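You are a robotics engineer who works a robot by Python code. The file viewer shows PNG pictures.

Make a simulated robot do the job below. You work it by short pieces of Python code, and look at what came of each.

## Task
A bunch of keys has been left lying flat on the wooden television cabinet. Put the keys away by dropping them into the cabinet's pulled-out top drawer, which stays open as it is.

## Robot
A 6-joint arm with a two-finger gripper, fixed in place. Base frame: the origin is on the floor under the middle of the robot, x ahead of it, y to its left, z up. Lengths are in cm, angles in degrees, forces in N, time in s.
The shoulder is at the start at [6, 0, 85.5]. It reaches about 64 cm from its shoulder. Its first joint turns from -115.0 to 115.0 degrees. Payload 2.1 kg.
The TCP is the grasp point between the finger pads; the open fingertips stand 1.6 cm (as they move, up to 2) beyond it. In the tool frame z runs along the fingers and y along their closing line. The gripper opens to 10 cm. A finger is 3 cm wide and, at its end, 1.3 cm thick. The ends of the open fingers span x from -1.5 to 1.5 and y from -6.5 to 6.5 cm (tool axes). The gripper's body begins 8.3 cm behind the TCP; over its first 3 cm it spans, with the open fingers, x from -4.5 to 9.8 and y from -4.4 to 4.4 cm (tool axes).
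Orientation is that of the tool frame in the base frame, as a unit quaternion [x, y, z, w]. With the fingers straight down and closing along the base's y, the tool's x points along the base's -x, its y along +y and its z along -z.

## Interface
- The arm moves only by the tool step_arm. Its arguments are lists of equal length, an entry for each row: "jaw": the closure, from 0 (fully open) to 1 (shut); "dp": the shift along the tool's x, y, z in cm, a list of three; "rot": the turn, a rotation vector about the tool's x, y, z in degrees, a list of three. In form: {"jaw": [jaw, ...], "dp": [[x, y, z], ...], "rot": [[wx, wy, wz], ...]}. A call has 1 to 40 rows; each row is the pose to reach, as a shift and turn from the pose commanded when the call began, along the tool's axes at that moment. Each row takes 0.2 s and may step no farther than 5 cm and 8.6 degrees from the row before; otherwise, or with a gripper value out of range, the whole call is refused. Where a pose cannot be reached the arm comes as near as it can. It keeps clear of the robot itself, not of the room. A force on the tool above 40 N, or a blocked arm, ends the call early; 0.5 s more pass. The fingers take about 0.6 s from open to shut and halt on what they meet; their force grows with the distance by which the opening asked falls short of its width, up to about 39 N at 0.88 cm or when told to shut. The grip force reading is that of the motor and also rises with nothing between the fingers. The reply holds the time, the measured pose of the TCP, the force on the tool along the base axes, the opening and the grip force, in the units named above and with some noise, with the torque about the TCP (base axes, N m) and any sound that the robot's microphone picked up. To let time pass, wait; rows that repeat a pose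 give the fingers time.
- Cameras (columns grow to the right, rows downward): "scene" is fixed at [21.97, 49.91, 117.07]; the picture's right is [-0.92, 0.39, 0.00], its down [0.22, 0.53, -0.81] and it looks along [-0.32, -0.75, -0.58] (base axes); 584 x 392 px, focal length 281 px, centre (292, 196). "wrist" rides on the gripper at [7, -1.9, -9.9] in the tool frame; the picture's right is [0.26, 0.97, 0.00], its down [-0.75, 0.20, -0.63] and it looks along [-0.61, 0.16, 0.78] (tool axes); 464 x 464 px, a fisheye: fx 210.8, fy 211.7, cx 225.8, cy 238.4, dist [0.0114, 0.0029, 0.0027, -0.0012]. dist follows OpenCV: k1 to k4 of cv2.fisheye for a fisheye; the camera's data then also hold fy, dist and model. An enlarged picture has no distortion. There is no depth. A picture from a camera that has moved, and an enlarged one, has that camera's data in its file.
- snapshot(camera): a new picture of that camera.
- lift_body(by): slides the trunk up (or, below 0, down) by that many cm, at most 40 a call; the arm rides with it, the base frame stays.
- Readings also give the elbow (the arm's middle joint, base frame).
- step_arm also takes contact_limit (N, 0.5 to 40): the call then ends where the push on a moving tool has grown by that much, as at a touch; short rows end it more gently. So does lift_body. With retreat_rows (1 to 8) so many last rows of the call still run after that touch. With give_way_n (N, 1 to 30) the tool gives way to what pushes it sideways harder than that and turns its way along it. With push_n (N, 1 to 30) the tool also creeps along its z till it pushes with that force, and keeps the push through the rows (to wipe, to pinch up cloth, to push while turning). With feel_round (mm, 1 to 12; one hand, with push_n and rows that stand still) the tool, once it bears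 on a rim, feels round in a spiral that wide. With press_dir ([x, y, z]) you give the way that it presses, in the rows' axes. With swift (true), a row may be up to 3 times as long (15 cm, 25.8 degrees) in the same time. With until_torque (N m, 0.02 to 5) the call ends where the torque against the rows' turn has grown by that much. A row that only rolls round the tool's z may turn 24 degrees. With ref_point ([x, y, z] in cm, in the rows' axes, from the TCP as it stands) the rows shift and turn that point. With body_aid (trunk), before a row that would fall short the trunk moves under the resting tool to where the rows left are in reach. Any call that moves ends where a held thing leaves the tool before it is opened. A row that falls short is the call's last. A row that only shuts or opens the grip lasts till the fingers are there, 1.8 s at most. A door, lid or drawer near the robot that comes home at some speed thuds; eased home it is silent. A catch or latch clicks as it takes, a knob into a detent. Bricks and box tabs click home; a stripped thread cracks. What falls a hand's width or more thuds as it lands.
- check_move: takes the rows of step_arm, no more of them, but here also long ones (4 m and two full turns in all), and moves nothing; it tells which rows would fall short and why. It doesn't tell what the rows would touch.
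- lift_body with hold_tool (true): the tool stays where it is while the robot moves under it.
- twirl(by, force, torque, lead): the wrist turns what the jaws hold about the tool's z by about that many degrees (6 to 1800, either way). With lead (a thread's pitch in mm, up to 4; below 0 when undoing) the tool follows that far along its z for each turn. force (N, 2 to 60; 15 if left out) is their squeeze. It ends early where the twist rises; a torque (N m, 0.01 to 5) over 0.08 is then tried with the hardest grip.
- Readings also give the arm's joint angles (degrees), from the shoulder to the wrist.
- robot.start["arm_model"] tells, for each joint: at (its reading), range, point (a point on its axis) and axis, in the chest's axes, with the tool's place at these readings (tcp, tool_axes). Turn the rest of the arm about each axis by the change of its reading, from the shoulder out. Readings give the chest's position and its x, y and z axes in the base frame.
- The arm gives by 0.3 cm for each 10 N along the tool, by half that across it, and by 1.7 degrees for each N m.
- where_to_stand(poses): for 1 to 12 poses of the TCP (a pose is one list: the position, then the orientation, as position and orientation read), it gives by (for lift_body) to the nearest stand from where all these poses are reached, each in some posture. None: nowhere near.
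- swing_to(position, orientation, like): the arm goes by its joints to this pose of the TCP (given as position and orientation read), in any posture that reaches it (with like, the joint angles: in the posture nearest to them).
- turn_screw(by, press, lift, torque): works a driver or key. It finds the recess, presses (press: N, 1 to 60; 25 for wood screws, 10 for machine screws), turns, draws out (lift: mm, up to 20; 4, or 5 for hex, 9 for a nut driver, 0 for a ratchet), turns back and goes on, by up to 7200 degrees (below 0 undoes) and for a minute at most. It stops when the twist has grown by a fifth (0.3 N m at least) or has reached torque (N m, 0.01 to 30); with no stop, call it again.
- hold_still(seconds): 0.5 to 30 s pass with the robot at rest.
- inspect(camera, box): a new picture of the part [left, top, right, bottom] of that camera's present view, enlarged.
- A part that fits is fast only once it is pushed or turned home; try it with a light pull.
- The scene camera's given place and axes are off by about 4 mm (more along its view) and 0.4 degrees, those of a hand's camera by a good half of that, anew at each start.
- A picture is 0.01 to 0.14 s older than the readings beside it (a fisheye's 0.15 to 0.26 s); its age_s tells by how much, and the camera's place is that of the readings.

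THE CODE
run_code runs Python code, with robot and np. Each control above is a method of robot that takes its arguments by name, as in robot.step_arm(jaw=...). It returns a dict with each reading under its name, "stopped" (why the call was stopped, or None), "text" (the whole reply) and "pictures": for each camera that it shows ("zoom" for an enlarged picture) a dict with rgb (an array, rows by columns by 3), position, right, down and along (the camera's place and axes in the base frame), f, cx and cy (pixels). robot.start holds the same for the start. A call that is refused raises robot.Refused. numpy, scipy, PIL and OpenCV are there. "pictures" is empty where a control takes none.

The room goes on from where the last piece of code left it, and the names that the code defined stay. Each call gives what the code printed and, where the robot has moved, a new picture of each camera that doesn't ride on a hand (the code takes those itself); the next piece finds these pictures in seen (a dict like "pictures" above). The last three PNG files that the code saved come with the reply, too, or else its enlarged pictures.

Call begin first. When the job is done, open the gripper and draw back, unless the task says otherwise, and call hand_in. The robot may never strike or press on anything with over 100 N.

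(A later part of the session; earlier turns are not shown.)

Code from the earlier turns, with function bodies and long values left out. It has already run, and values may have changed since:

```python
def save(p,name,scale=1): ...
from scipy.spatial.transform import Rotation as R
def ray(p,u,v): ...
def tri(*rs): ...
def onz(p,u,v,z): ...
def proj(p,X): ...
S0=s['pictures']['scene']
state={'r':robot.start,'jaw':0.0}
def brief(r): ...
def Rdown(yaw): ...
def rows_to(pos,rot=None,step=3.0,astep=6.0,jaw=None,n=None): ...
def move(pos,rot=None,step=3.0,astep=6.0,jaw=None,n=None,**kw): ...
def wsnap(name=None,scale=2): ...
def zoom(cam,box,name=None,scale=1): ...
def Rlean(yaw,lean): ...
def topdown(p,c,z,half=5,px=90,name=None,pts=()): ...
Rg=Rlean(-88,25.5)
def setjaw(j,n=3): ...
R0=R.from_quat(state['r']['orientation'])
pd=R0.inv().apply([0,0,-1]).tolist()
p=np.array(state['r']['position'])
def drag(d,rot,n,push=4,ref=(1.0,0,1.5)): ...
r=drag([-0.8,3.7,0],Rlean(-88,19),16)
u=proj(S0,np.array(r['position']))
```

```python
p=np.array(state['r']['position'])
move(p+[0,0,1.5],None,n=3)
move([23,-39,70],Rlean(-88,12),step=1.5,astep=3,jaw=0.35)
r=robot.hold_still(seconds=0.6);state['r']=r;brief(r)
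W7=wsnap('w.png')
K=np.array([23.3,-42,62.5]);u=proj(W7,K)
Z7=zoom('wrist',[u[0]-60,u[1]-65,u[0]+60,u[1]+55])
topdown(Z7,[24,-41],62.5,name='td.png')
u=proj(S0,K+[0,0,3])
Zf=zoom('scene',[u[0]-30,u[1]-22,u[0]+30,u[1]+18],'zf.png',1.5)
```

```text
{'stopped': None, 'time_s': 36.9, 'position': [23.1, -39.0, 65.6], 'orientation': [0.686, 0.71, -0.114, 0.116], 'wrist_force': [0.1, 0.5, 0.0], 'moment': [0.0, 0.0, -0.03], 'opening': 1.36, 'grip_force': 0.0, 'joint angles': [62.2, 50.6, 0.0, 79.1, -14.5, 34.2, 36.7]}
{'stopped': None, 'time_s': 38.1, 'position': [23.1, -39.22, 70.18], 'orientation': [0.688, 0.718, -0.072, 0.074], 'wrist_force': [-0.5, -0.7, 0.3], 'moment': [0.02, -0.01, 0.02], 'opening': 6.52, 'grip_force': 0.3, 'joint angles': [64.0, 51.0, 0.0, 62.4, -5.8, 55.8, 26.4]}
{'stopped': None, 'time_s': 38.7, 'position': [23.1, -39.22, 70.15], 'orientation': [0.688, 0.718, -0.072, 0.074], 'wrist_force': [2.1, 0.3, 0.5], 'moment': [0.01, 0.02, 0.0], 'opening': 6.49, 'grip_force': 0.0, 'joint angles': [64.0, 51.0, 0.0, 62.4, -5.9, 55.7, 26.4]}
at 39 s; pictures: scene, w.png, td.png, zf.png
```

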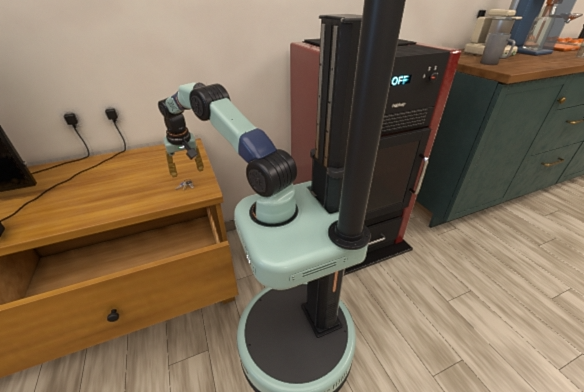

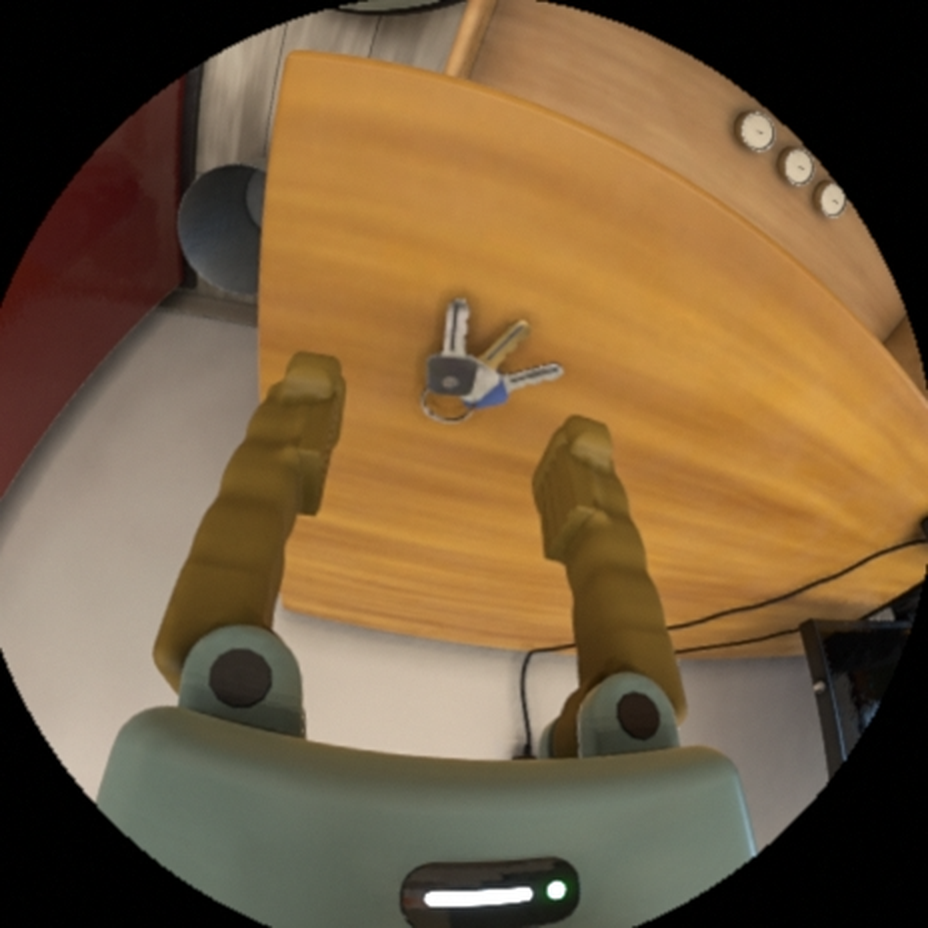

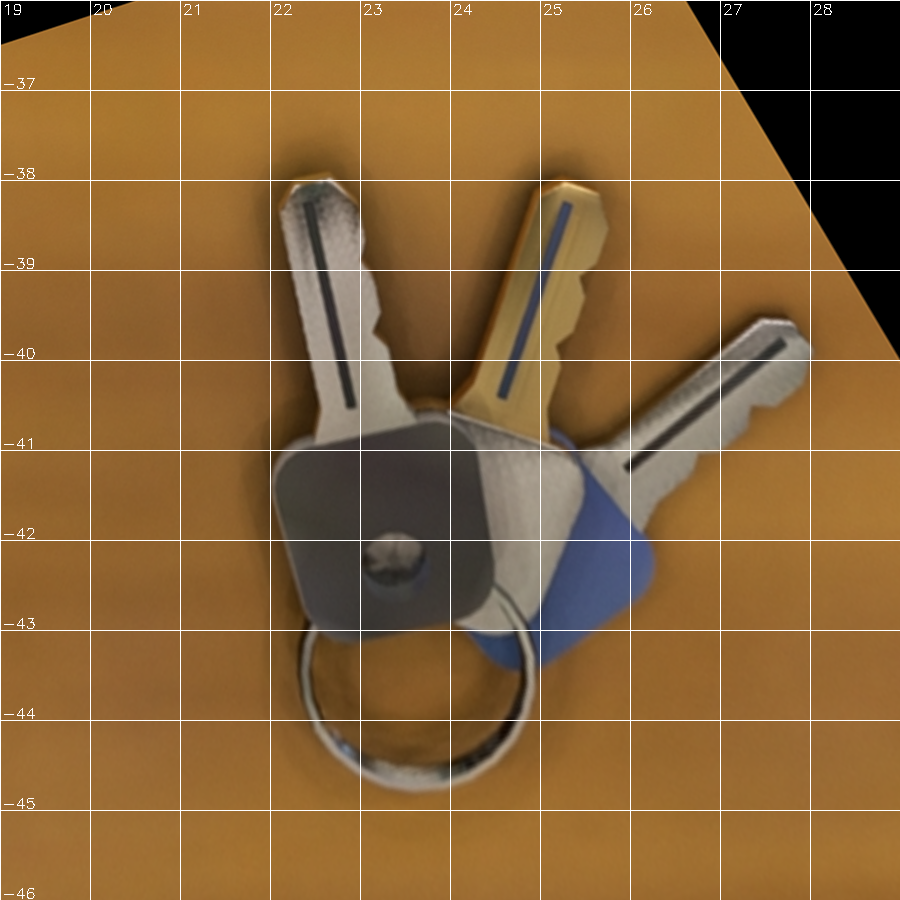

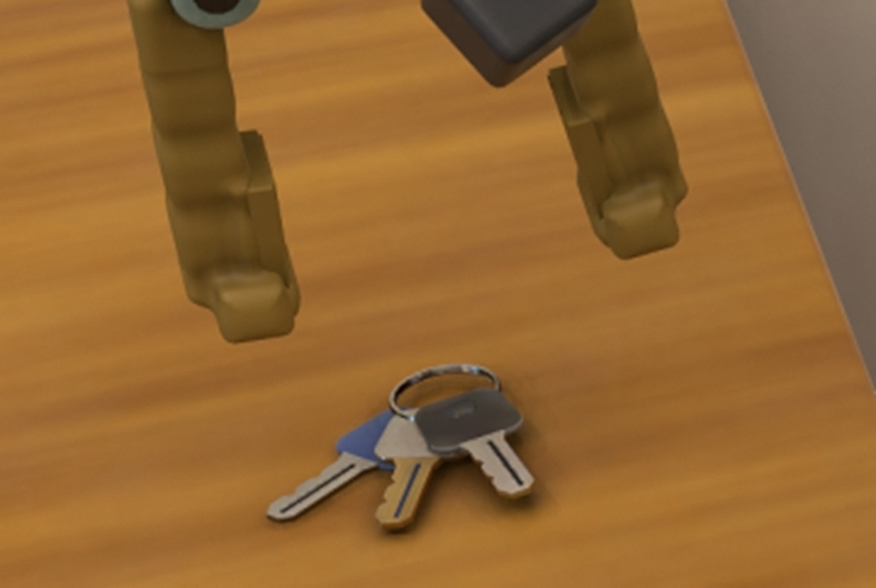

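```python
Rv=Rlean(-90,0)
move([23,-34,66],Rv,step=1.5,astep=3)
r=move([23,-34,63.2],Rv,n=20,contact_limit=2.5)
def press(f=4,n=8,jaw=None):
    R0=R.from_quat(state['r']['orientation']);j=state['jaw'] if jaw is None else jaw
    r=robot.step_arm(jaw=[j]*n,dp=[[0,0,0]]*n,rot=[[0,0,0]]*n,push_n=f,press_dir=R0.inv().apply([0,0,-1]).tolist())
    state['r']=r;state['jaw']=j;brief(r);return r
press()
u=proj(S0,np.array(state['r']['position']))
for i,j in enumerate((0.5,0.58,0.68,0.78)):
    setjaw(j);press()
    if j in (0.58,0.78): zoom('scene',[u[0]-24,u[1]-18,u[0]+24,u[1]+14],f'c{i}.png',1.5)
```

```text
{'stopped': None, 'time_s': 40.1, 'position': [22.77, -34.12, 65.85], 'orientation': [0.708, 0.706, -0.002, 0.002], 'wrist_force': [0.2, 1.0, -0.1], 'moment': [-0.01, -0.02, -0.02], 'opening': 6.49, 'grip_force': 0.0, 'joint angles': [63.5, 53.1, 0.0, 69.3, -0.2, 57.3, 26.8]}
{'stopped': "stopped in row 17: the force on the tool changed by as much as was asked; the commanded pose now lies on the row's line, as far along as the tool got", 'time_s': 43.9, 'position': [23.08, -33.87, 64.07], 'orientation': [0.708, 0.706, 0.002, 0.0], 'wrist_force': [1.0, 0.4, 0.6], 'moment': [0.01, 0.01, 0.03], 'opening': 6.49, 'grip_force': 0.1, 'joint angles': [63.3, 56.1, 0.0, 69.1, 0.2, 54.9, 26.8]}
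{'stopped': None, 'time_s': 45.7, 'position': [23.07, -33.92, 64.0], 'orientation': [0.708, 0.706, 0.001, 0.0], 'wrist_force': [0.5, -1.5, 5.5], 'moment': [-0.03, 0.08, 0.03], 'opening': 6.49, 'grip_force': 0.0, 'joint angles': [63.3, 56.0, 0.0, 69.4, 0.1, 54.7, 26.8]}
{'stopped': None, 'time_s': 47.3, 'position': [22.99, -33.83, 63.91], 'orientation': [0.709, 0.705, 0.001, 0.0], 'wrist_force': [-2.1, 0.2, 4.7], 'moment': [-0.01, 0.05, -0.01], 'opening': 4.95, 'grip_force': 0.0, 'joint angles': [63.4, 55.9, 0.0, 69.5, 0.0, 54.7, 26.9]}
{'stopped': None, 'time_s': 49.2, 'position': [22.99, -33.83, 63.91], 'orientation': [0.709, 0.705, 0.001, 0.0], 'wrist_force': [-2.3, 0.6, 4.6], 'moment': [0.0, 0.04, 0.01], 'opening': 4.99, 'grip_force': 0.0, 'joint angles': [63.4, 55.9, 0.0, 69.5, 0.1, 54.7, 26.9]}
{'stopped': None, 'time_s': 50.4, 'position': [23.04, -33.84, 63.9], 'orientation': [0.707, 0.707, 0.0, 0.0], 'wrist_force': [-1.8, 0.3, 6.4], 'moment': [0.03, -0.02, -0.02], 'opening': 4.16, 'grip_force': 0.1, 'joint angles': [63.3, 56.0, 0.0, 69.5, 0.0, 54.6, 26.8]}
{'stopped': None, 'time_s': 52.3, 'position': [23.04, -33.84, 63.9], 'orientation': [0.707, 0.707, 0.0, 0.0], 'wrist_force': [0.4, -0.7, 3.2], 'moment': [-0.02, -0.03, -0.02], 'opening': 4.16, 'grip_force': 0.0, 'joint angles': [63.3, 55.8, 0.0, 69.8, 0.0, 54.5, 26.8]}
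{'stopped': None, 'time_s': 53.5, 'position': [23.02, -33.82, 63.86], 'orientation': [0.707, 0.707, 0.0, 0.0], 'wrist_force': [-1.5, 0.0, 2.5], 'moment': [0.03, 0.02, -0.01], 'opening': 3.15, 'grip_force': 0.0, 'joint angles': [63.3, 55.9, 0.0, 69.8, 0.0, 54.4, 26.8]}
{'stopped': None, 'time_s': 55.3, 'position': [23.04, -33.82, 63.86], 'orientation': [0.707, 0.707, 0.0, 0.0], 'wrist_force': [-2.0, 0.7, 4.5], 'moment': [-0.01, 0.04, 0.01], 'opening': 3.15, 'grip_force': 0.0, 'joint angles': [63.3, 56.0, 0.0, 69.6, 0.0, 54.5, 26.9]}
{'stopped': None, 'time_s': 56.5, 'position': [23.19, -33.87, 63.95], 'orientation': [0.707, 0.707, 0.0, 0.0], 'wrist_force': [0.4, 0.1, 4.5], 'moment': [0.04, -0.01, -0.01], 'opening': 2.1, 'grip_force': 0.1, 'joint angles': [63.2, 56.1, 0.0, 69.6, 0.0, 54.3, 27.0]}
{'stopped': None, 'time_s': 58.3, 'position': [23.19, -33.87, 63.95], 'orientation': [0.707, 0.707, 0.0, 0.0], 'wrist_force': [1.2, 0.6, 3.3], 'moment': [0.03, -0.01, 0.0], 'opening': 2.1, 'grip_force': 0.1, 'joint angles': [63.2, 56.1, 0.0, 69.6, 0.0, 54.3, 26.9]}
at 58 s; pictures: scene, c1.png, c3.png
```

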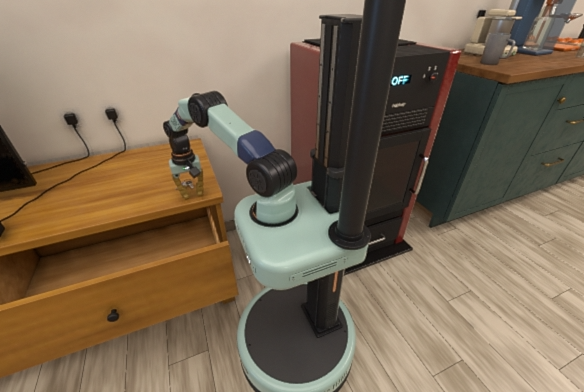

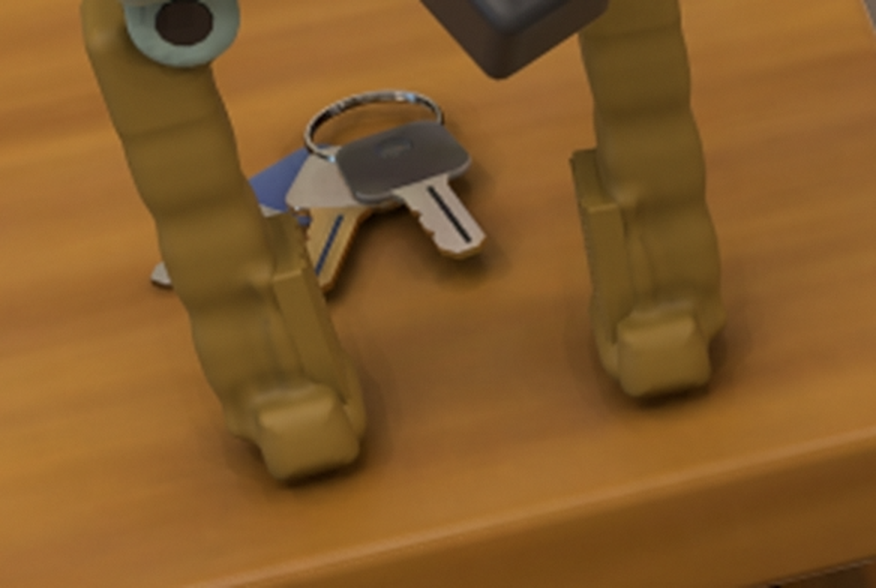

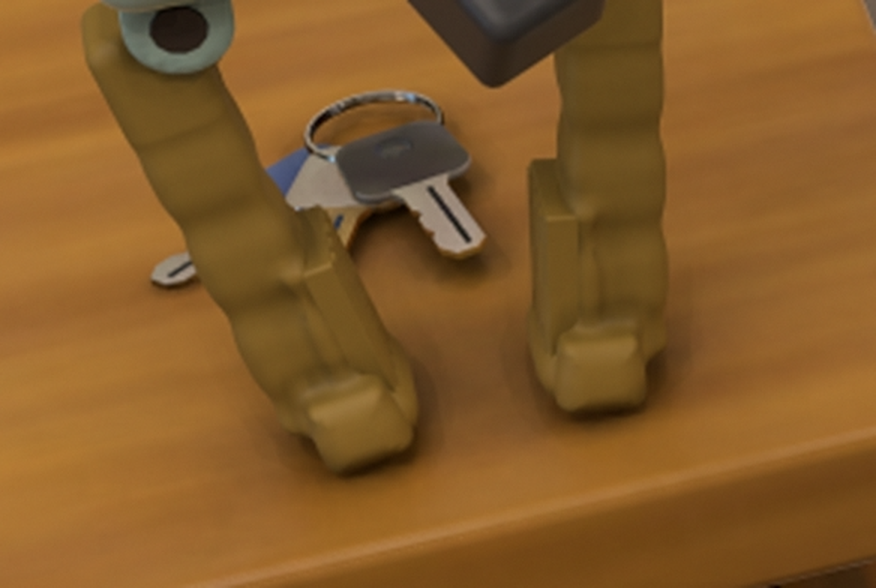

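```python
p=np.array(state['r']['position'])
move(p+[0,0,4],None,n=4)
Rg=Rlean(-86,14)
G=np.array([23.55,-43.0,64.2])
print(robot.check_move(**rows_to(G,Rg))['text'])
move(G+[0,0.3,2.5],Rg,step=1.2,astep=3,jaw=0.38)
r=move(G+[0,0,-0.6],Rg,n=20,contact_limit=2.5)
r=robot.hold_still(seconds=0.5);state['r']=r;brief(r)
def look(a='z5.png',b='zf.png'):
    Z=zoom('wrist',[130,120,320,310],a,2)
    u=proj(S0,np.array(state['r']['position']))
    zoom('scene',[u[0]-27,u[1]-18,u[0]+27,u[1]+18],b,1.5)
    return Z
Z8=look()
```

```text
{'stopped': None, 'time_s': 59.6, 'position': [23.02, -33.98, 67.71], 'orientation': [0.707, 0.707, -0.001, 0.001], 'wrist_force': [-0.2, 0.3, -0.1], 'moment': [-0.04, 0.01, -0.04], 'opening': 2.13, 'grip_force': 0.0, 'joint angles': [63.2, 50.9, 0.0, 68.1, 0.0, 60.9, 26.9]}
every row is in reach
{'stopped': None, 'time_s': 61.5, 'position': [23.53, -42.68, 66.73], 'orientation': [0.678, 0.725, -0.08, 0.089], 'wrist_force': [0.1, 0.3, -0.3], 'moment': [-0.01, 0.0, 0.02], 'opening': 6.2, 'grip_force': 0.1, 'joint angles': [65.3, 65.5, 0.0, 43.6, -5.5, 58.1, 23.2]}
{'stopped': "stopped in row 18: the force on the tool changed by as much as was asked; the commanded pose now lies on the row's line, as far along as the tool got", 'time_s': 65.6, 'position': [23.66, -42.89, 64.11], 'orientation': [0.678, 0.725, -0.08, 0.089], 'wrist_force': [-0.4, 0.6, 1.4], 'moment': [0.0, 0.01, -0.01], 'opening': 6.2, 'grip_force': 0.0, 'joint angles': [65.5, 69.9, 0.0, 41.8, -5.7, 55.5, 23.4]}
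{'stopped': None, 'time_s': 66.2, 'position': [23.66, -42.89, 64.11], 'orientation': [0.678, 0.725, -0.08, 0.089], 'wrist_force': [-0.8, -0.4, -0.3], 'moment': [0.02, 0.0, -0.02], 'opening': 6.2, 'grip_force': 0.0, 'joint angles': [65.5, 69.9, 0.0, 41.8, -5.7, 55.5, 23.4]}
at 66 s; pictures: scene, z5.png, zf.png
```

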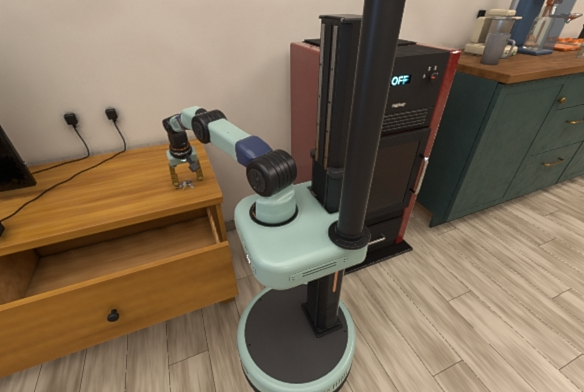

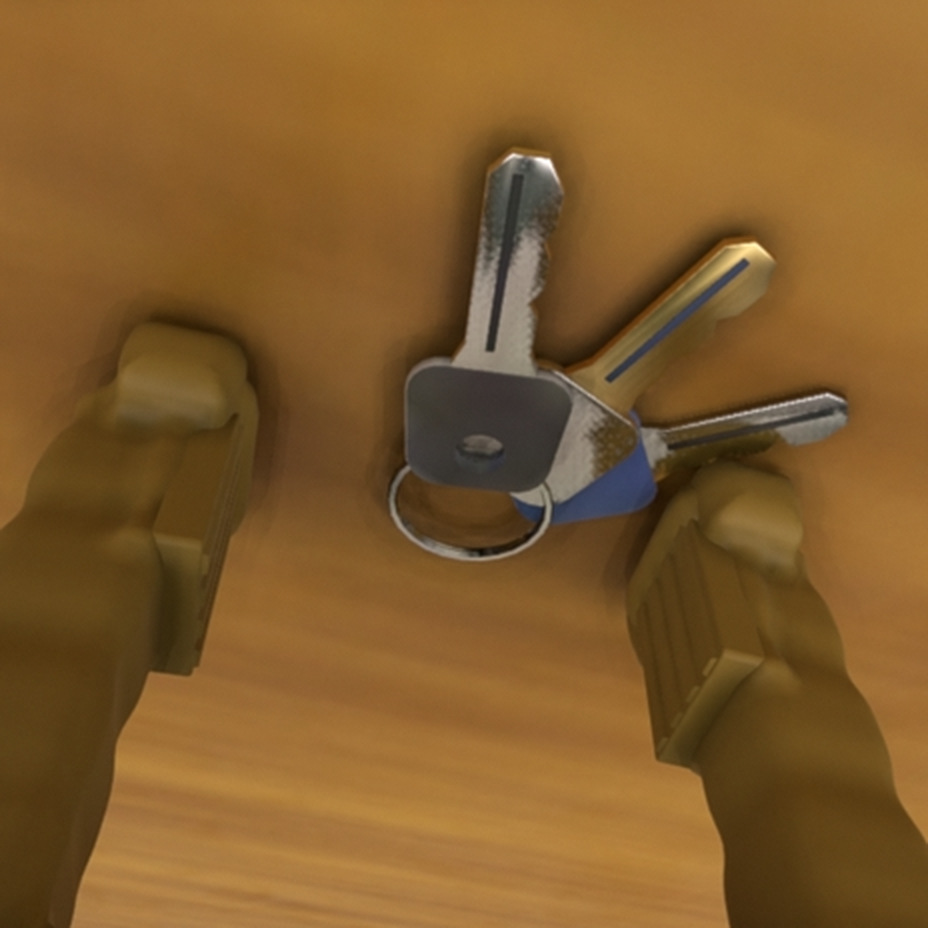

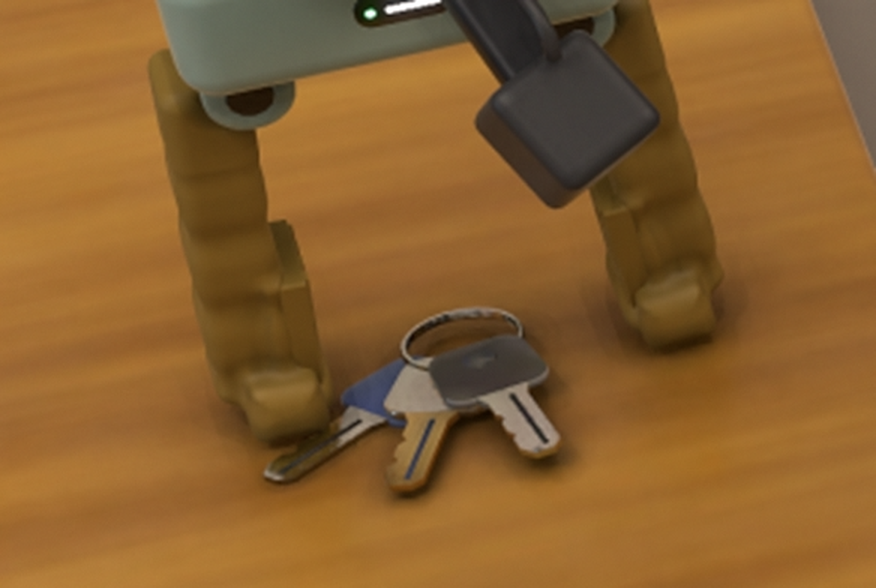

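```python
Rg=Rlean(-86,15.5)
move([23.7,-43.55,64.4],Rg,n=4)
move([23.7,-43.55,63.7],Rg,n=8,contact_limit=2)
for j in (0.5,0.6,0.68,0.74):
    r=setjaw(j)
    if r['grip_force']>4: break
Z8=look()
```

```text
{'stopped': None, 'time_s': 67.6, 'position': [23.56, -43.51, 64.37], 'orientation': [0.674, 0.726, -0.095, 0.097], 'wrist_force': [-0.9, 0.0, 0.1], 'moment': [-0.02, 0.04, -0.02], 'opening': 6.2, 'grip_force': 0.1, 'joint angles': [65.2, 69.7, 0.0, 42.0, -7.2, 54.1, 24.0]}
{'stopped': "stopped in row 6: the force on the tool changed by as much as was asked; the commanded pose now lies on the row's line, as far along as the tool got", 'time_s': 69.2, 'position': [23.61, -43.4, 64.16], 'orientation': [0.674, 0.726, -0.095, 0.097], 'wrist_force': [-0.1, 0.3, 0.5], 'moment': [0.02, 0.0, 0.02], 'opening': 6.2, 'grip_force': 0.1, 'joint angles': [65.2, 70.1, 0.0, 41.8, -7.1, 53.9, 24.0]}
{'stopped': None, 'time_s': 70.2, 'position': [23.6, -43.41, 64.17], 'orientation': [0.674, 0.726, -0.095, 0.097], 'wrist_force': [-0.5, -0.7, 0.7], 'moment': [0.01, -0.02, -0.02], 'opening': 4.98, 'grip_force': 0.1, 'joint angles': [65.3, 70.1, 0.0, 41.8, -7.1, 53.9, 24.0]}
{'stopped': None, 'time_s': 71.2, 'position': [23.6, -43.41, 64.17], 'orientation': [0.674, 0.726, -0.095, 0.097], 'wrist_force': [-0.5, -0.1, -0.2], 'moment': [0.03, -0.04, 0.01], 'opening': 3.98, 'grip_force': 0.2, 'joint angles': [65.3, 70.1, 0.0, 41.8, -7.1, 53.8, 24.0]}
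{'stopped': None, 'time_s': 72.4, 'position': [23.6, -43.42, 64.16], 'orientation': [0.674, 0.726, -0.095, 0.097], 'wrist_force': [-0.6, 1.0, -0.3], 'moment': [-0.02, -0.01, 0.0], 'opening': 3.18, 'grip_force': 0.0, 'joint angles': [65.3, 70.1, 0.0, 41.8, -7.1, 53.9, 24.0]}
{'stopped': None, 'time_s': 73.6, 'position': [23.6, -43.42, 64.15], 'orientation': [0.674, 0.726, -0.095, 0.097], 'wrist_force': [0.2, -0.4, 0.4], 'moment': [0.0, -0.02, 0.01], 'opening': 2.58, 'grip_force': 0.1, 'joint angles': [65.3, 70.1, 0.0, 41.7, -7.1, 53.9, 24.0]}
at 74 s; pictures: scene, z5.png, zf.png
```

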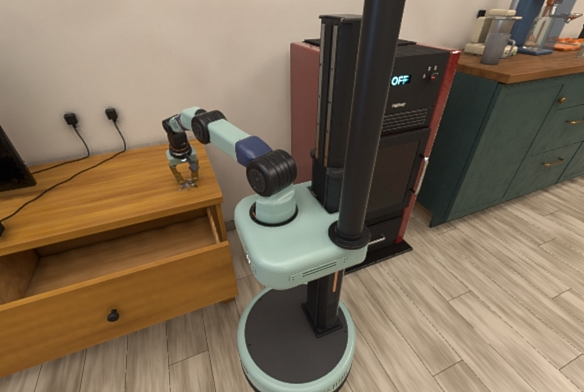

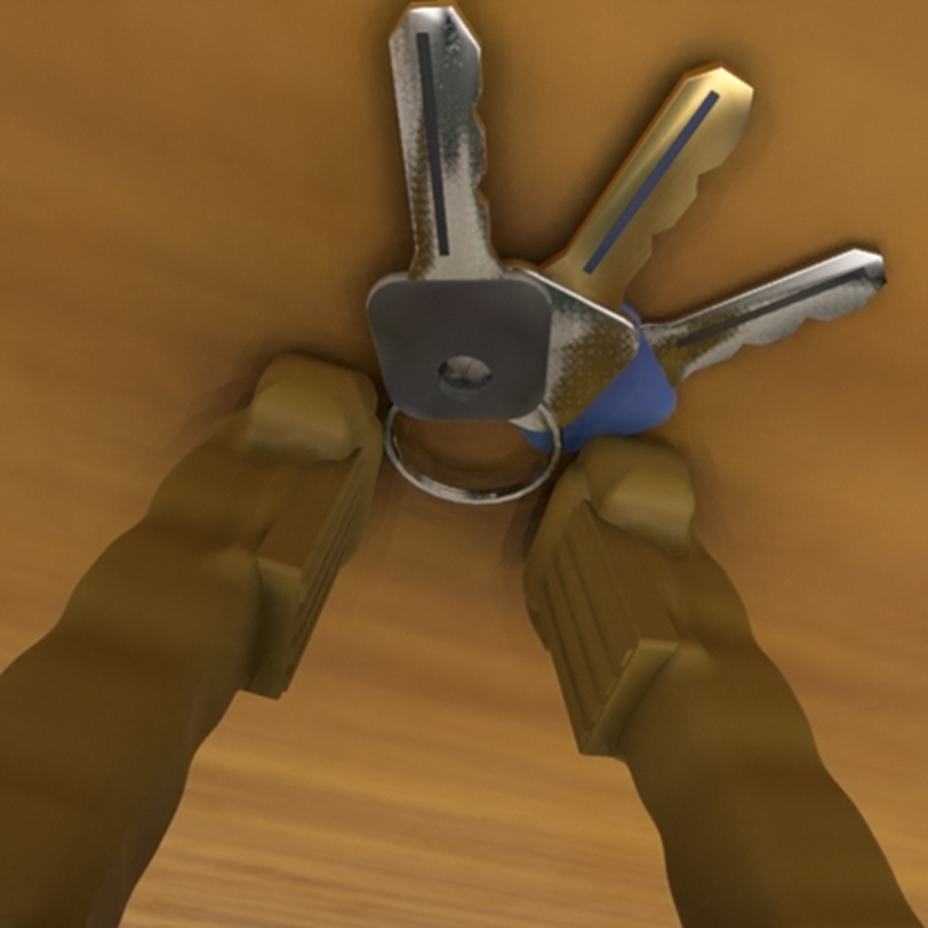

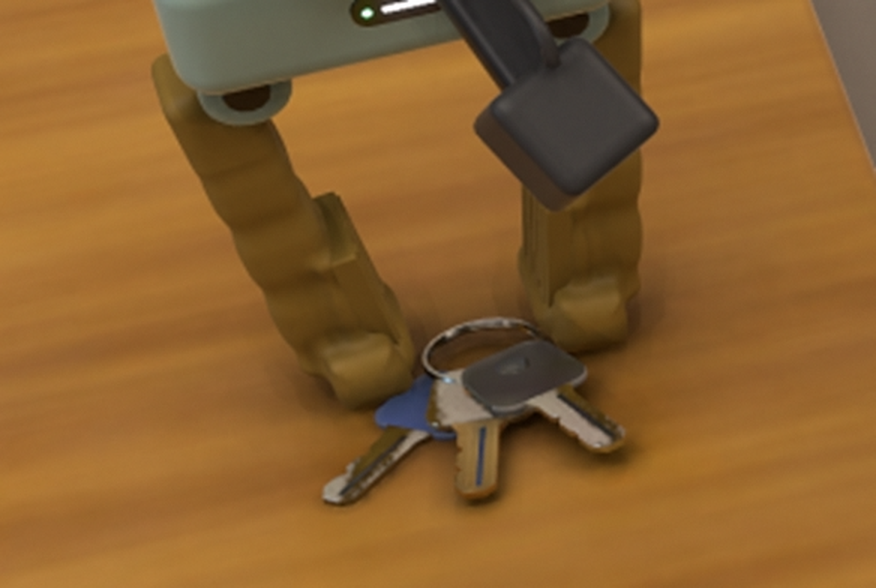

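```python
Rc=R.from_quat(state['r']['orientation'])
r=drag([0,0,0],Rc,4,push=2)
r=drag([-0.2,2.5,0],Rc,12,push=2)
Z8=look('za.png','zfa.png')
r=drag([-0.2,2.5,0],Rc,12,push=2)
Z8=look()
```

```text
{'stopped': None, 'time_s': 74.6, 'position': [23.65, -43.54, 64.08], 'orientation': [0.675, 0.725, -0.095, 0.098], 'wrist_force': [-0.1, -0.6, 2.7], 'moment': [0.0, -0.05, 0.01], 'opening': 2.58, 'grip_force': 0.1, 'joint angles': [65.3, 70.3, 0.0, 41.7, -7.0, 53.7, 23.9]}
{'stopped': None, 'time_s': 77.5, 'position': [23.49, -41.06, 64.03], 'orientation': [0.675, 0.725, -0.095, 0.098], 'wrist_force': [-1.5, -0.9, 2.9], 'moment': [-0.05, -0.05, -0.02], 'opening': 2.58, 'grip_force': 0.1, 'joint angles': [64.0, 60.6, 0.0, 61.9, -8.8, 43.4, 27.5]}
{'stopped': None, 'time_s': 80.3, 'position': [23.29, -38.5, 64.18], 'orientation': [0.674, 0.726, -0.095, 0.098], 'wrist_force': [0.3, -0.3, 0.0], 'moment': [0.01, 0.01, -0.01], 'opening': 2.58, 'grip_force': 0.0, 'joint angles': [62.5, 53.8, 0.0, 76.1, -10.8, 36.3, 31.2]}
at 80 s; pictures: scene, zfa.png, z5.png, zf.png
```

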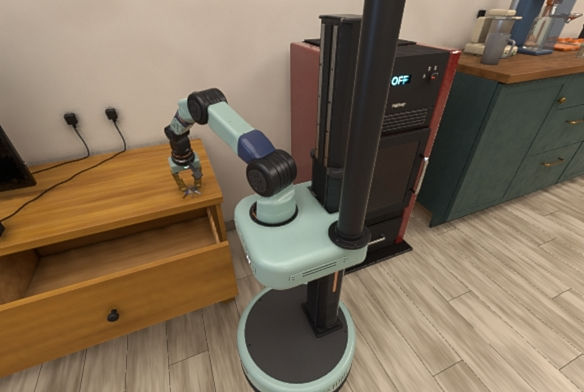

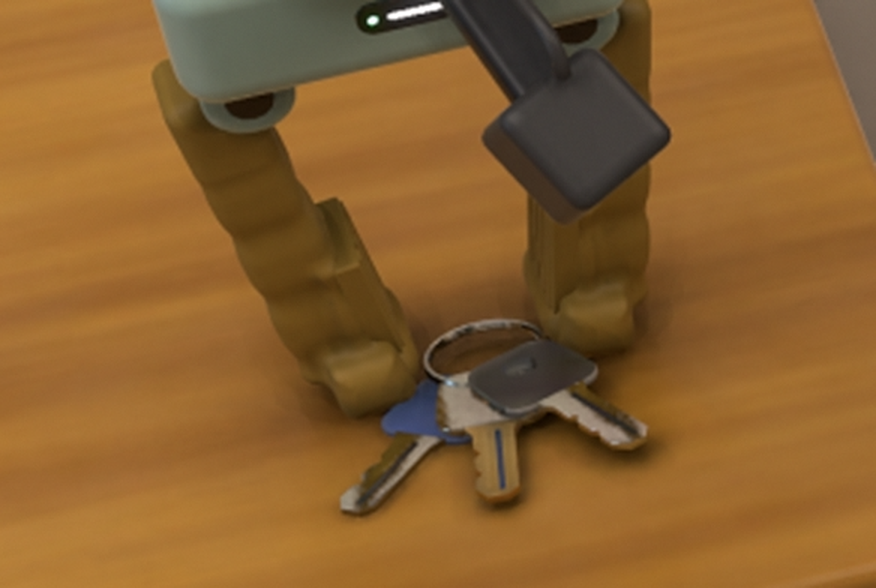

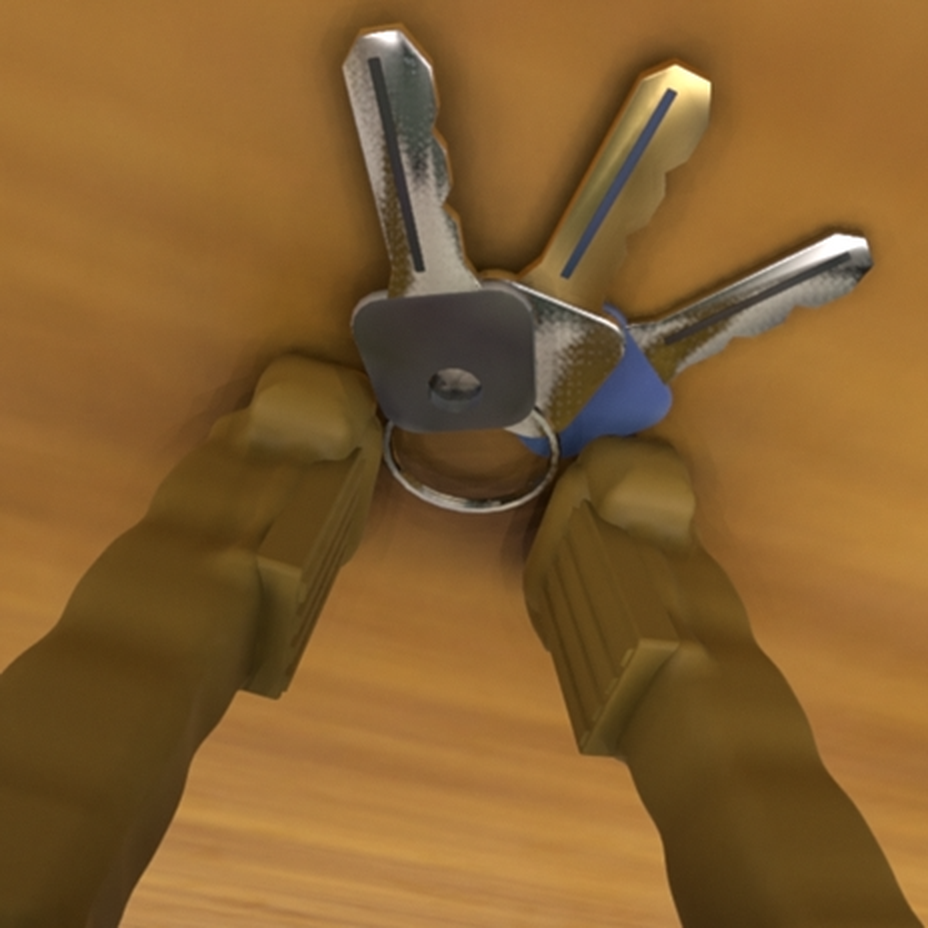

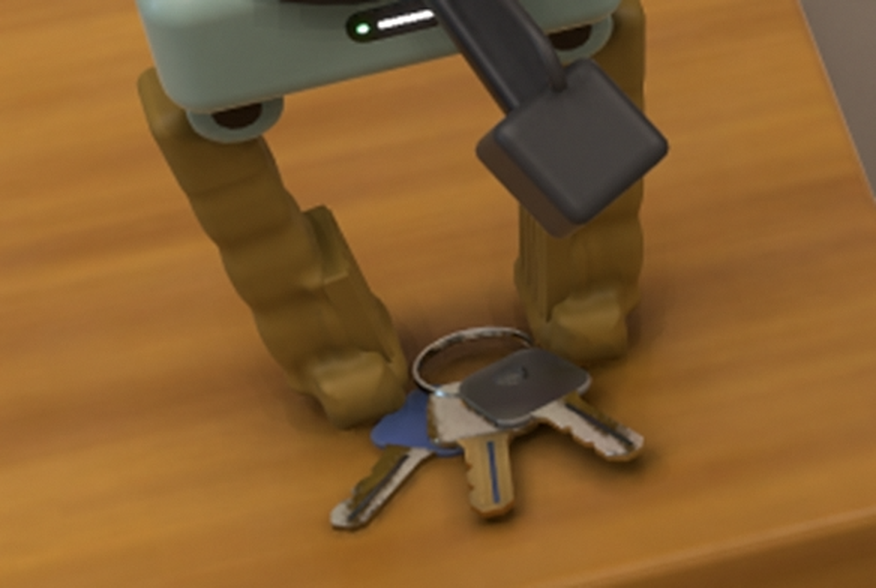

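```python
p=np.array(state['r']['position'])
move(p+[0,-0.6,0.6],None,n=2)
move(p+[0,-0.6,3],None,n=3)
Rv=Rlean(-90,0)
move([23.3,-35.5,68],Rv,step=1.2,astep=3,jaw=0.38)
r=robot.hold_still(seconds=0.6);state['r']=r;brief(r)
W9=wsnap('w.png')
K=np.array([23.3,-36,62.5]);u=proj(W9,K)
Z9=zoom('wrist',[u[0]-70,u[1]-75,u[0]+70,u[1]+65],'z9.png',2)
topdown(Z9,[23.5,-35.5],62.6,name='td.png')
```

```text
{'stopped': None, 'time_s': 81.2, 'position': [23.23, -39.18, 64.56], 'orientation': [0.674, 0.726, -0.094, 0.097], 'wrist_force': [-0.5, 0.5, 0.9], 'moment': [0.0, 0.01, -0.02], 'opening': 2.58, 'grip_force': 0.1, 'joint angles': [63.0, 54.4, 0.0, 73.2, -10.1, 38.5, 29.9]}
{'stopped': None, 'time_s': 82.1, 'position': [23.37, -38.93, 67.3], 'orientation': [0.674, 0.726, -0.094, 0.098], 'wrist_force': [1.1, -0.5, -0.1], 'moment': [-0.01, 0.03, 0.02], 'opening': 2.58, 'grip_force': 0.1, 'joint angles': [62.7, 50.3, 0.0, 73.0, -9.4, 42.8, 29.2]}
{'stopped': None, 'time_s': 83.8, 'position': [23.19, -35.61, 68.0], 'orientation': [0.706, 0.708, 0.001, -0.001], 'wrist_force': [-0.1, 0.5, 0.3], 'moment': [0.03, -0.01, -0.01], 'opening': 6.19, 'grip_force': 0.1, 'joint angles': [64.3, 56.5, 0.0, 56.0, 0.2, 67.6, 25.3]}
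{'stopped': None, 'time_s': 84.4, 'position': [23.18, -35.61, 67.98], 'orientation': [0.706, 0.708, 0.002, -0.001], 'wrist_force': [0.2, 0.0, 0.0], 'moment': [0.01, -0.01, 0.01], 'opening': 6.19, 'grip_force': 0.2, 'joint angles': [64.3, 56.6, 0.0, 56.0, 0.2, 67.7, 25.3]}
at 84 s; pictures: scene, w.png, z9.png, td.png
```

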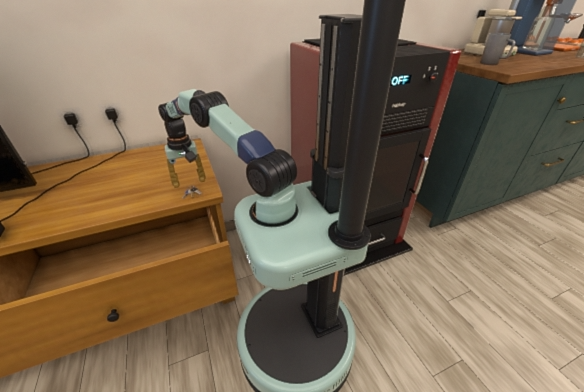

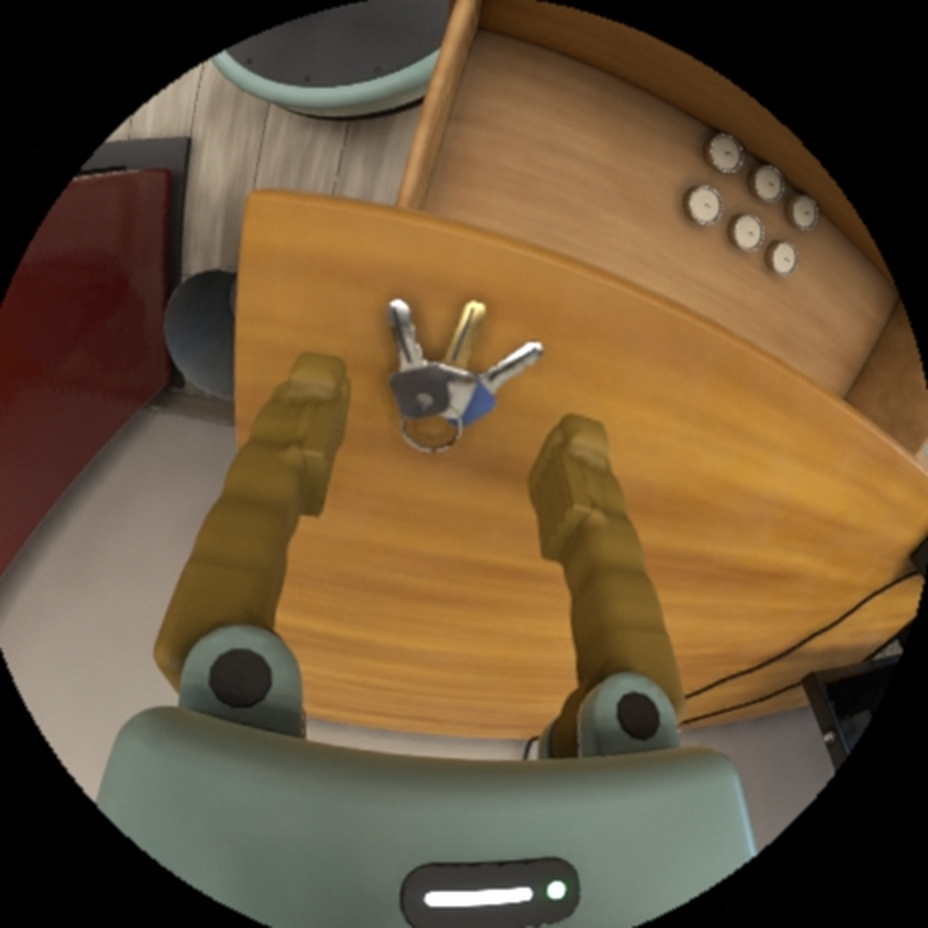

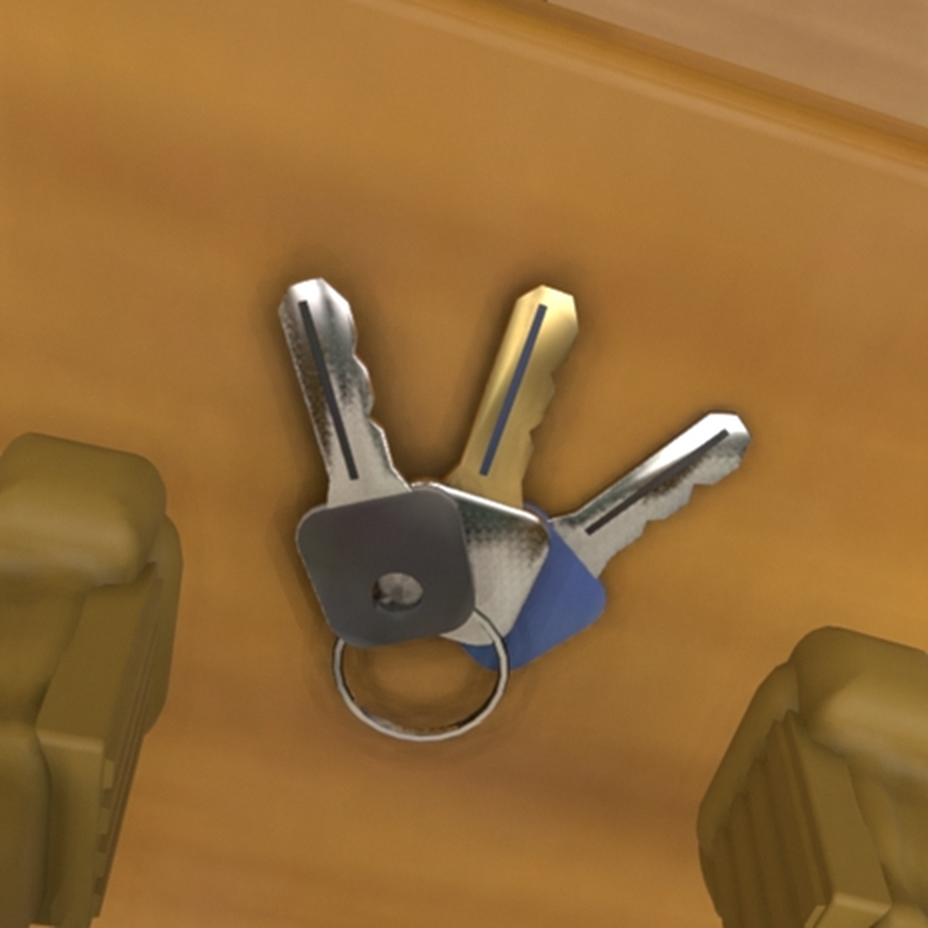

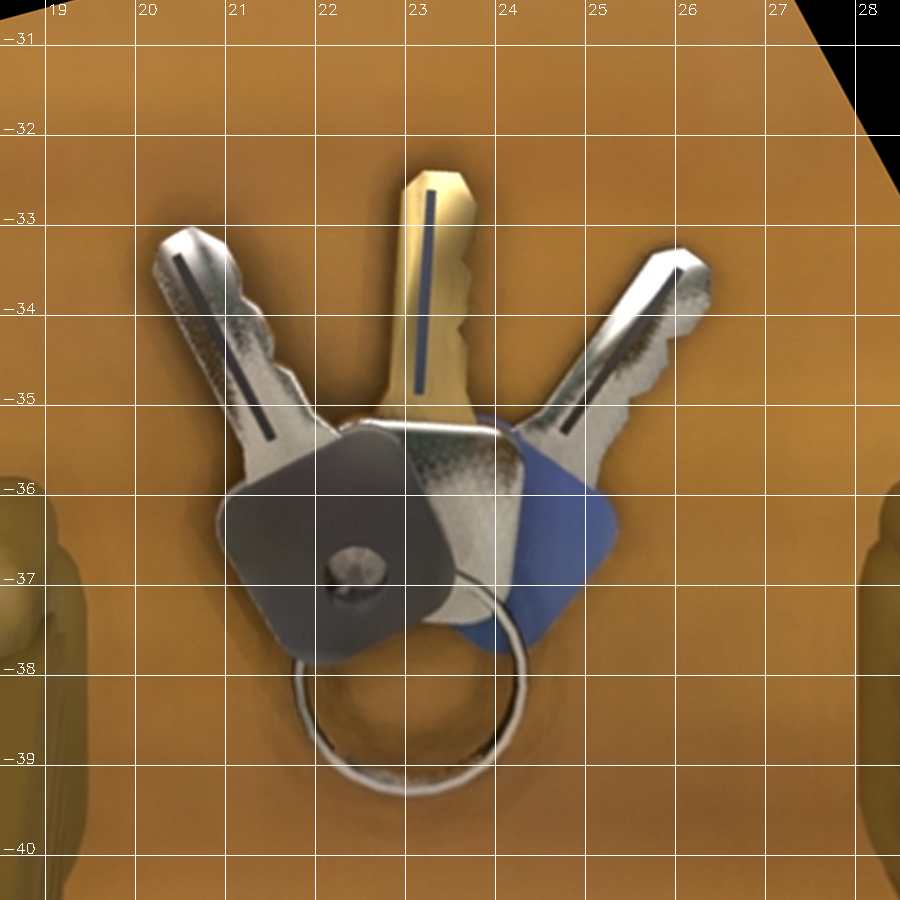

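```python
Rv=Rlean(-92,0)
move([23.15,-36.7,65.2],Rv,step=1)
r=move([23.15,-36.7,63.5],Rv,n=14,contact_limit=2.5)
press(3,6)
Z8=look('za.png','zfa.png')
for j in (0.48,0.53,0.57,0.61):
    r=setjaw(j)
    if r['grip_force']>6: break
Z8=look()
```

```text
{'stopped': None, 'time_s': 85.4, 'position': [23.07, -36.93, 65.18], 'orientation': [0.719, 0.695, 0.0, -0.002], 'wrist_force': [0.4, -0.2, -0.1], 'moment': [0.0, -0.03, 0.01], 'opening': 6.19, 'grip_force': 0.0, 'joint angles': [65.0, 64.1, 0.0, 49.0, -0.1, 67.0, 27.0]}
{'stopped': "stopped in row 12: the force on the tool changed by as much as was asked; the commanded pose now lies on the row's line, as far along as the tool got", 'time_s': 88.3, 'position': [23.21, -36.65, 63.91], 'orientation': [0.719, 0.695, 0.0, -0.002], 'wrist_force': [0.2, 0.0, 1.1], 'moment': [-0.02, 0.04, -0.01], 'opening': 6.19, 'grip_force': 0.5, 'joint angles': [64.7, 64.6, 0.0, 51.3, -0.1, 64.1, 27.2]}
{'stopped': None, 'time_s': 89.7, 'position': [23.2, -36.65, 63.91], 'orientation': [0.719, 0.695, 0.0, -0.001], 'wrist_force': [0.7, 0.4, 3.1], 'moment': [0.02, -0.06, 0.0], 'opening': 6.19, 'grip_force': 0.0, 'joint angles': [64.8, 64.7, 0.0, 51.3, 0.0, 64.0, 27.1]}
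{'stopped': None, 'time_s': 90.7, 'position': [23.19, -36.63, 63.93], 'orientation': [0.719, 0.695, 0.0, 0.001], 'wrist_force': [0.0, -0.5, 3.7], 'moment': [0.0, -0.01, -0.02], 'opening': 5.16, 'grip_force': 0.0, 'joint angles': [64.8, 64.6, 0.0, 51.5, 0.0, 63.9, 27.1]}
{'stopped': None, 'time_s': 91.9, 'position': [23.17, -36.63, 63.96], 'orientation': [0.718, 0.696, 0.001, 0.001], 'wrist_force': [-1.6, 0.2, 5.6], 'moment': [0.01, -0.09, 0.01], 'opening': 4.78, 'grip_force': 2.3, 'joint angles': [64.9, 64.6, 0.0, 51.4, 0.1, 64.0, 26.9]}
{'stopped': None, 'time_s': 93.1, 'position': [23.1, -36.69, 64.14], 'orientation': [0.718, 0.696, -0.001, 0.006], 'wrist_force': [-1.3, 0.3, 6.8], 'moment': [0.03, -0.16, 0.05], 'opening': 4.23, 'grip_force': 0.1, 'joint angles': [64.7, 63.8, 0.0, 52.7, 0.0, 62.9, 27.0]}
{'stopped': None, 'time_s': 98.7, 'position': [23.21, -36.5, 64.35], 'orientation': [0.721, 0.693, -0.003, 0.003], 'wrist_force': [-1.0, 0.8, 10.2], 'moment': [0.03, -0.02, -0.01], 'opening': 3.81, 'grip_force': 0.2, 'joint angles': [64.6, 63.9, 0.0, 52.1, -0.3, 63.6, 27.8]}
at 99 s; pictures: scene, zfa.png, z5.png, zf.png
```

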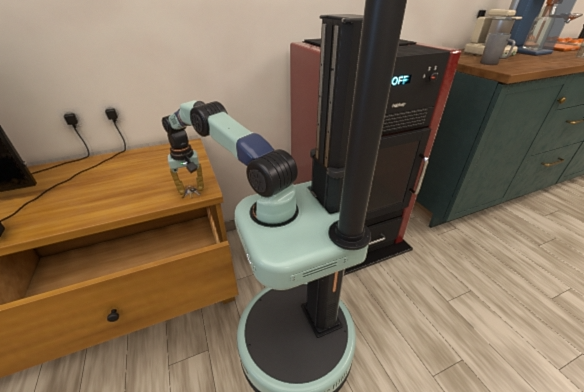

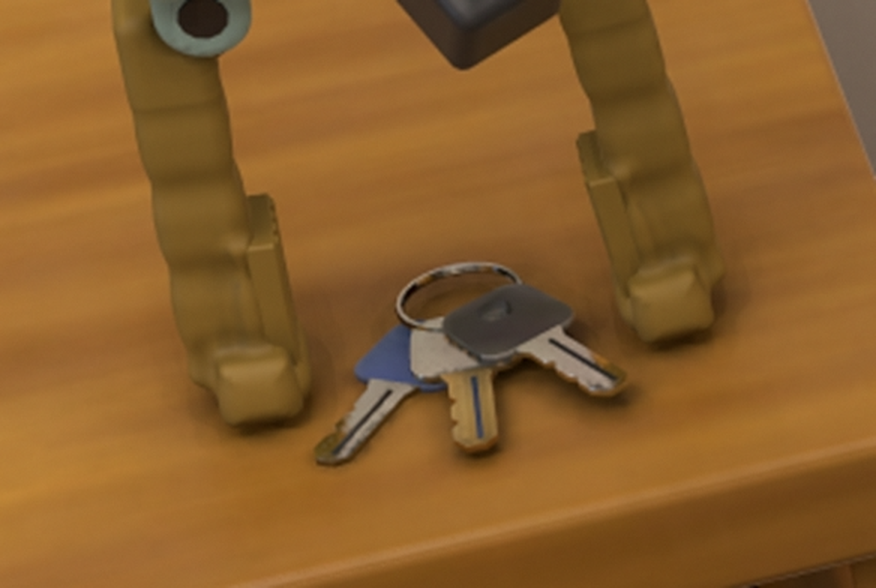

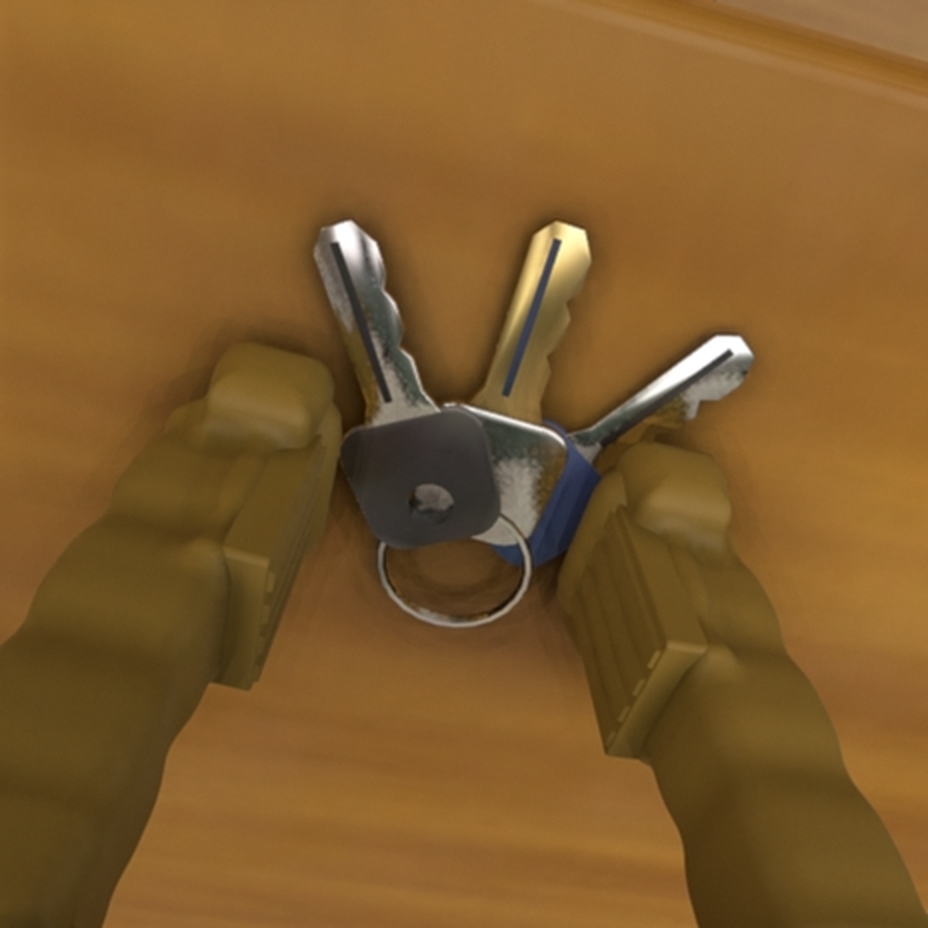

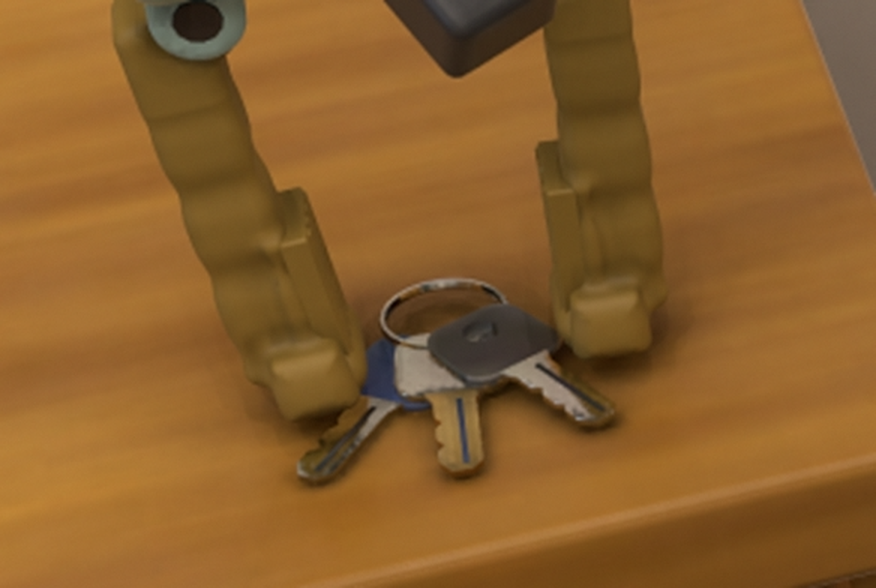

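```python
p=np.array(state['r']['position'])
move(p+[0,0,0.6],None,n=2)
move(p+[0,0,4],None,n=4,jaw=0.2)
Rv=Rlean(11,0)
print(robot.check_move(**rows_to([22.8,-35.7,68.2],Rv))['text'])
move([22.8,-35.7,68.2],Rv,step=1.2,astep=6)
r=robot.hold_still(seconds=0.6);state['r']=r;brief(r)
W10=wsnap('w.png')
K=np.array([23.3,-36,62.5]);u=proj(W10,K)
Z10=zoom('wrist',[u[0]-70,u[1]-70,u[0]+70,u[1]+70],'z9.png',2)
topdown(Z10,[23.5,-35.5],62.8,name='td.png')
```

```text
{'stopped': None, 'time_s': 99.4, 'position': [23.28, -36.56, 64.56], 'orientation': [0.721, 0.693, -0.003, 0.002], 'wrist_force': [0.4, 0.4, -0.2], 'moment': [0.02, -0.05, 0.04], 'opening': 3.86, 'grip_force': 0.0, 'joint angles': [64.6, 63.4, 0.0, 52.5, -0.3, 63.8, 27.8]}
{'stopped': None, 'time_s': 100.6, 'position': [23.37, -36.58, 68.23], 'orientation': [0.721, 0.693, -0.003, 0.003], 'wrist_force': [-0.4, -0.8, -0.6], 'moment': [0.0, -0.01, 0.02], 'opening': 8.01, 'grip_force': 0.0, 'joint angles': [64.5, 58.9, 0.0, 50.7, -0.3, 70.0, 27.9]}
every row is in reach
{'stopped': None, 'time_s': 104.9, 'position': [22.63, -35.59, 68.15], 'orientation': [-0.097, 0.995, 0.002, -0.001], 'wrist_force': [0.3, 0.3, -0.5], 'moment': [-0.03, 0.01, -0.02], 'opening': 8.01, 'grip_force': 0.0, 'joint angles': [65.0, 55.7, 0.0, 57.4, 0.0, 67.2, -76.2]}
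{'stopped': None, 'time_s': 105.5, 'position': [22.64, -35.58, 68.16], 'orientation': [-0.097, 0.995, 0.001, -0.001], 'wrist_force': [0.0, 0.1, -0.7], 'moment': [0.04, 0.01, 0.01], 'opening': 8.01, 'grip_force': 0.0, 'joint angles': [65.0, 55.6, 0.0, 57.5, 0.0, 67.1, -76.1]}
at 105 s; pictures: scene, w.png, z9.png, td.png
```

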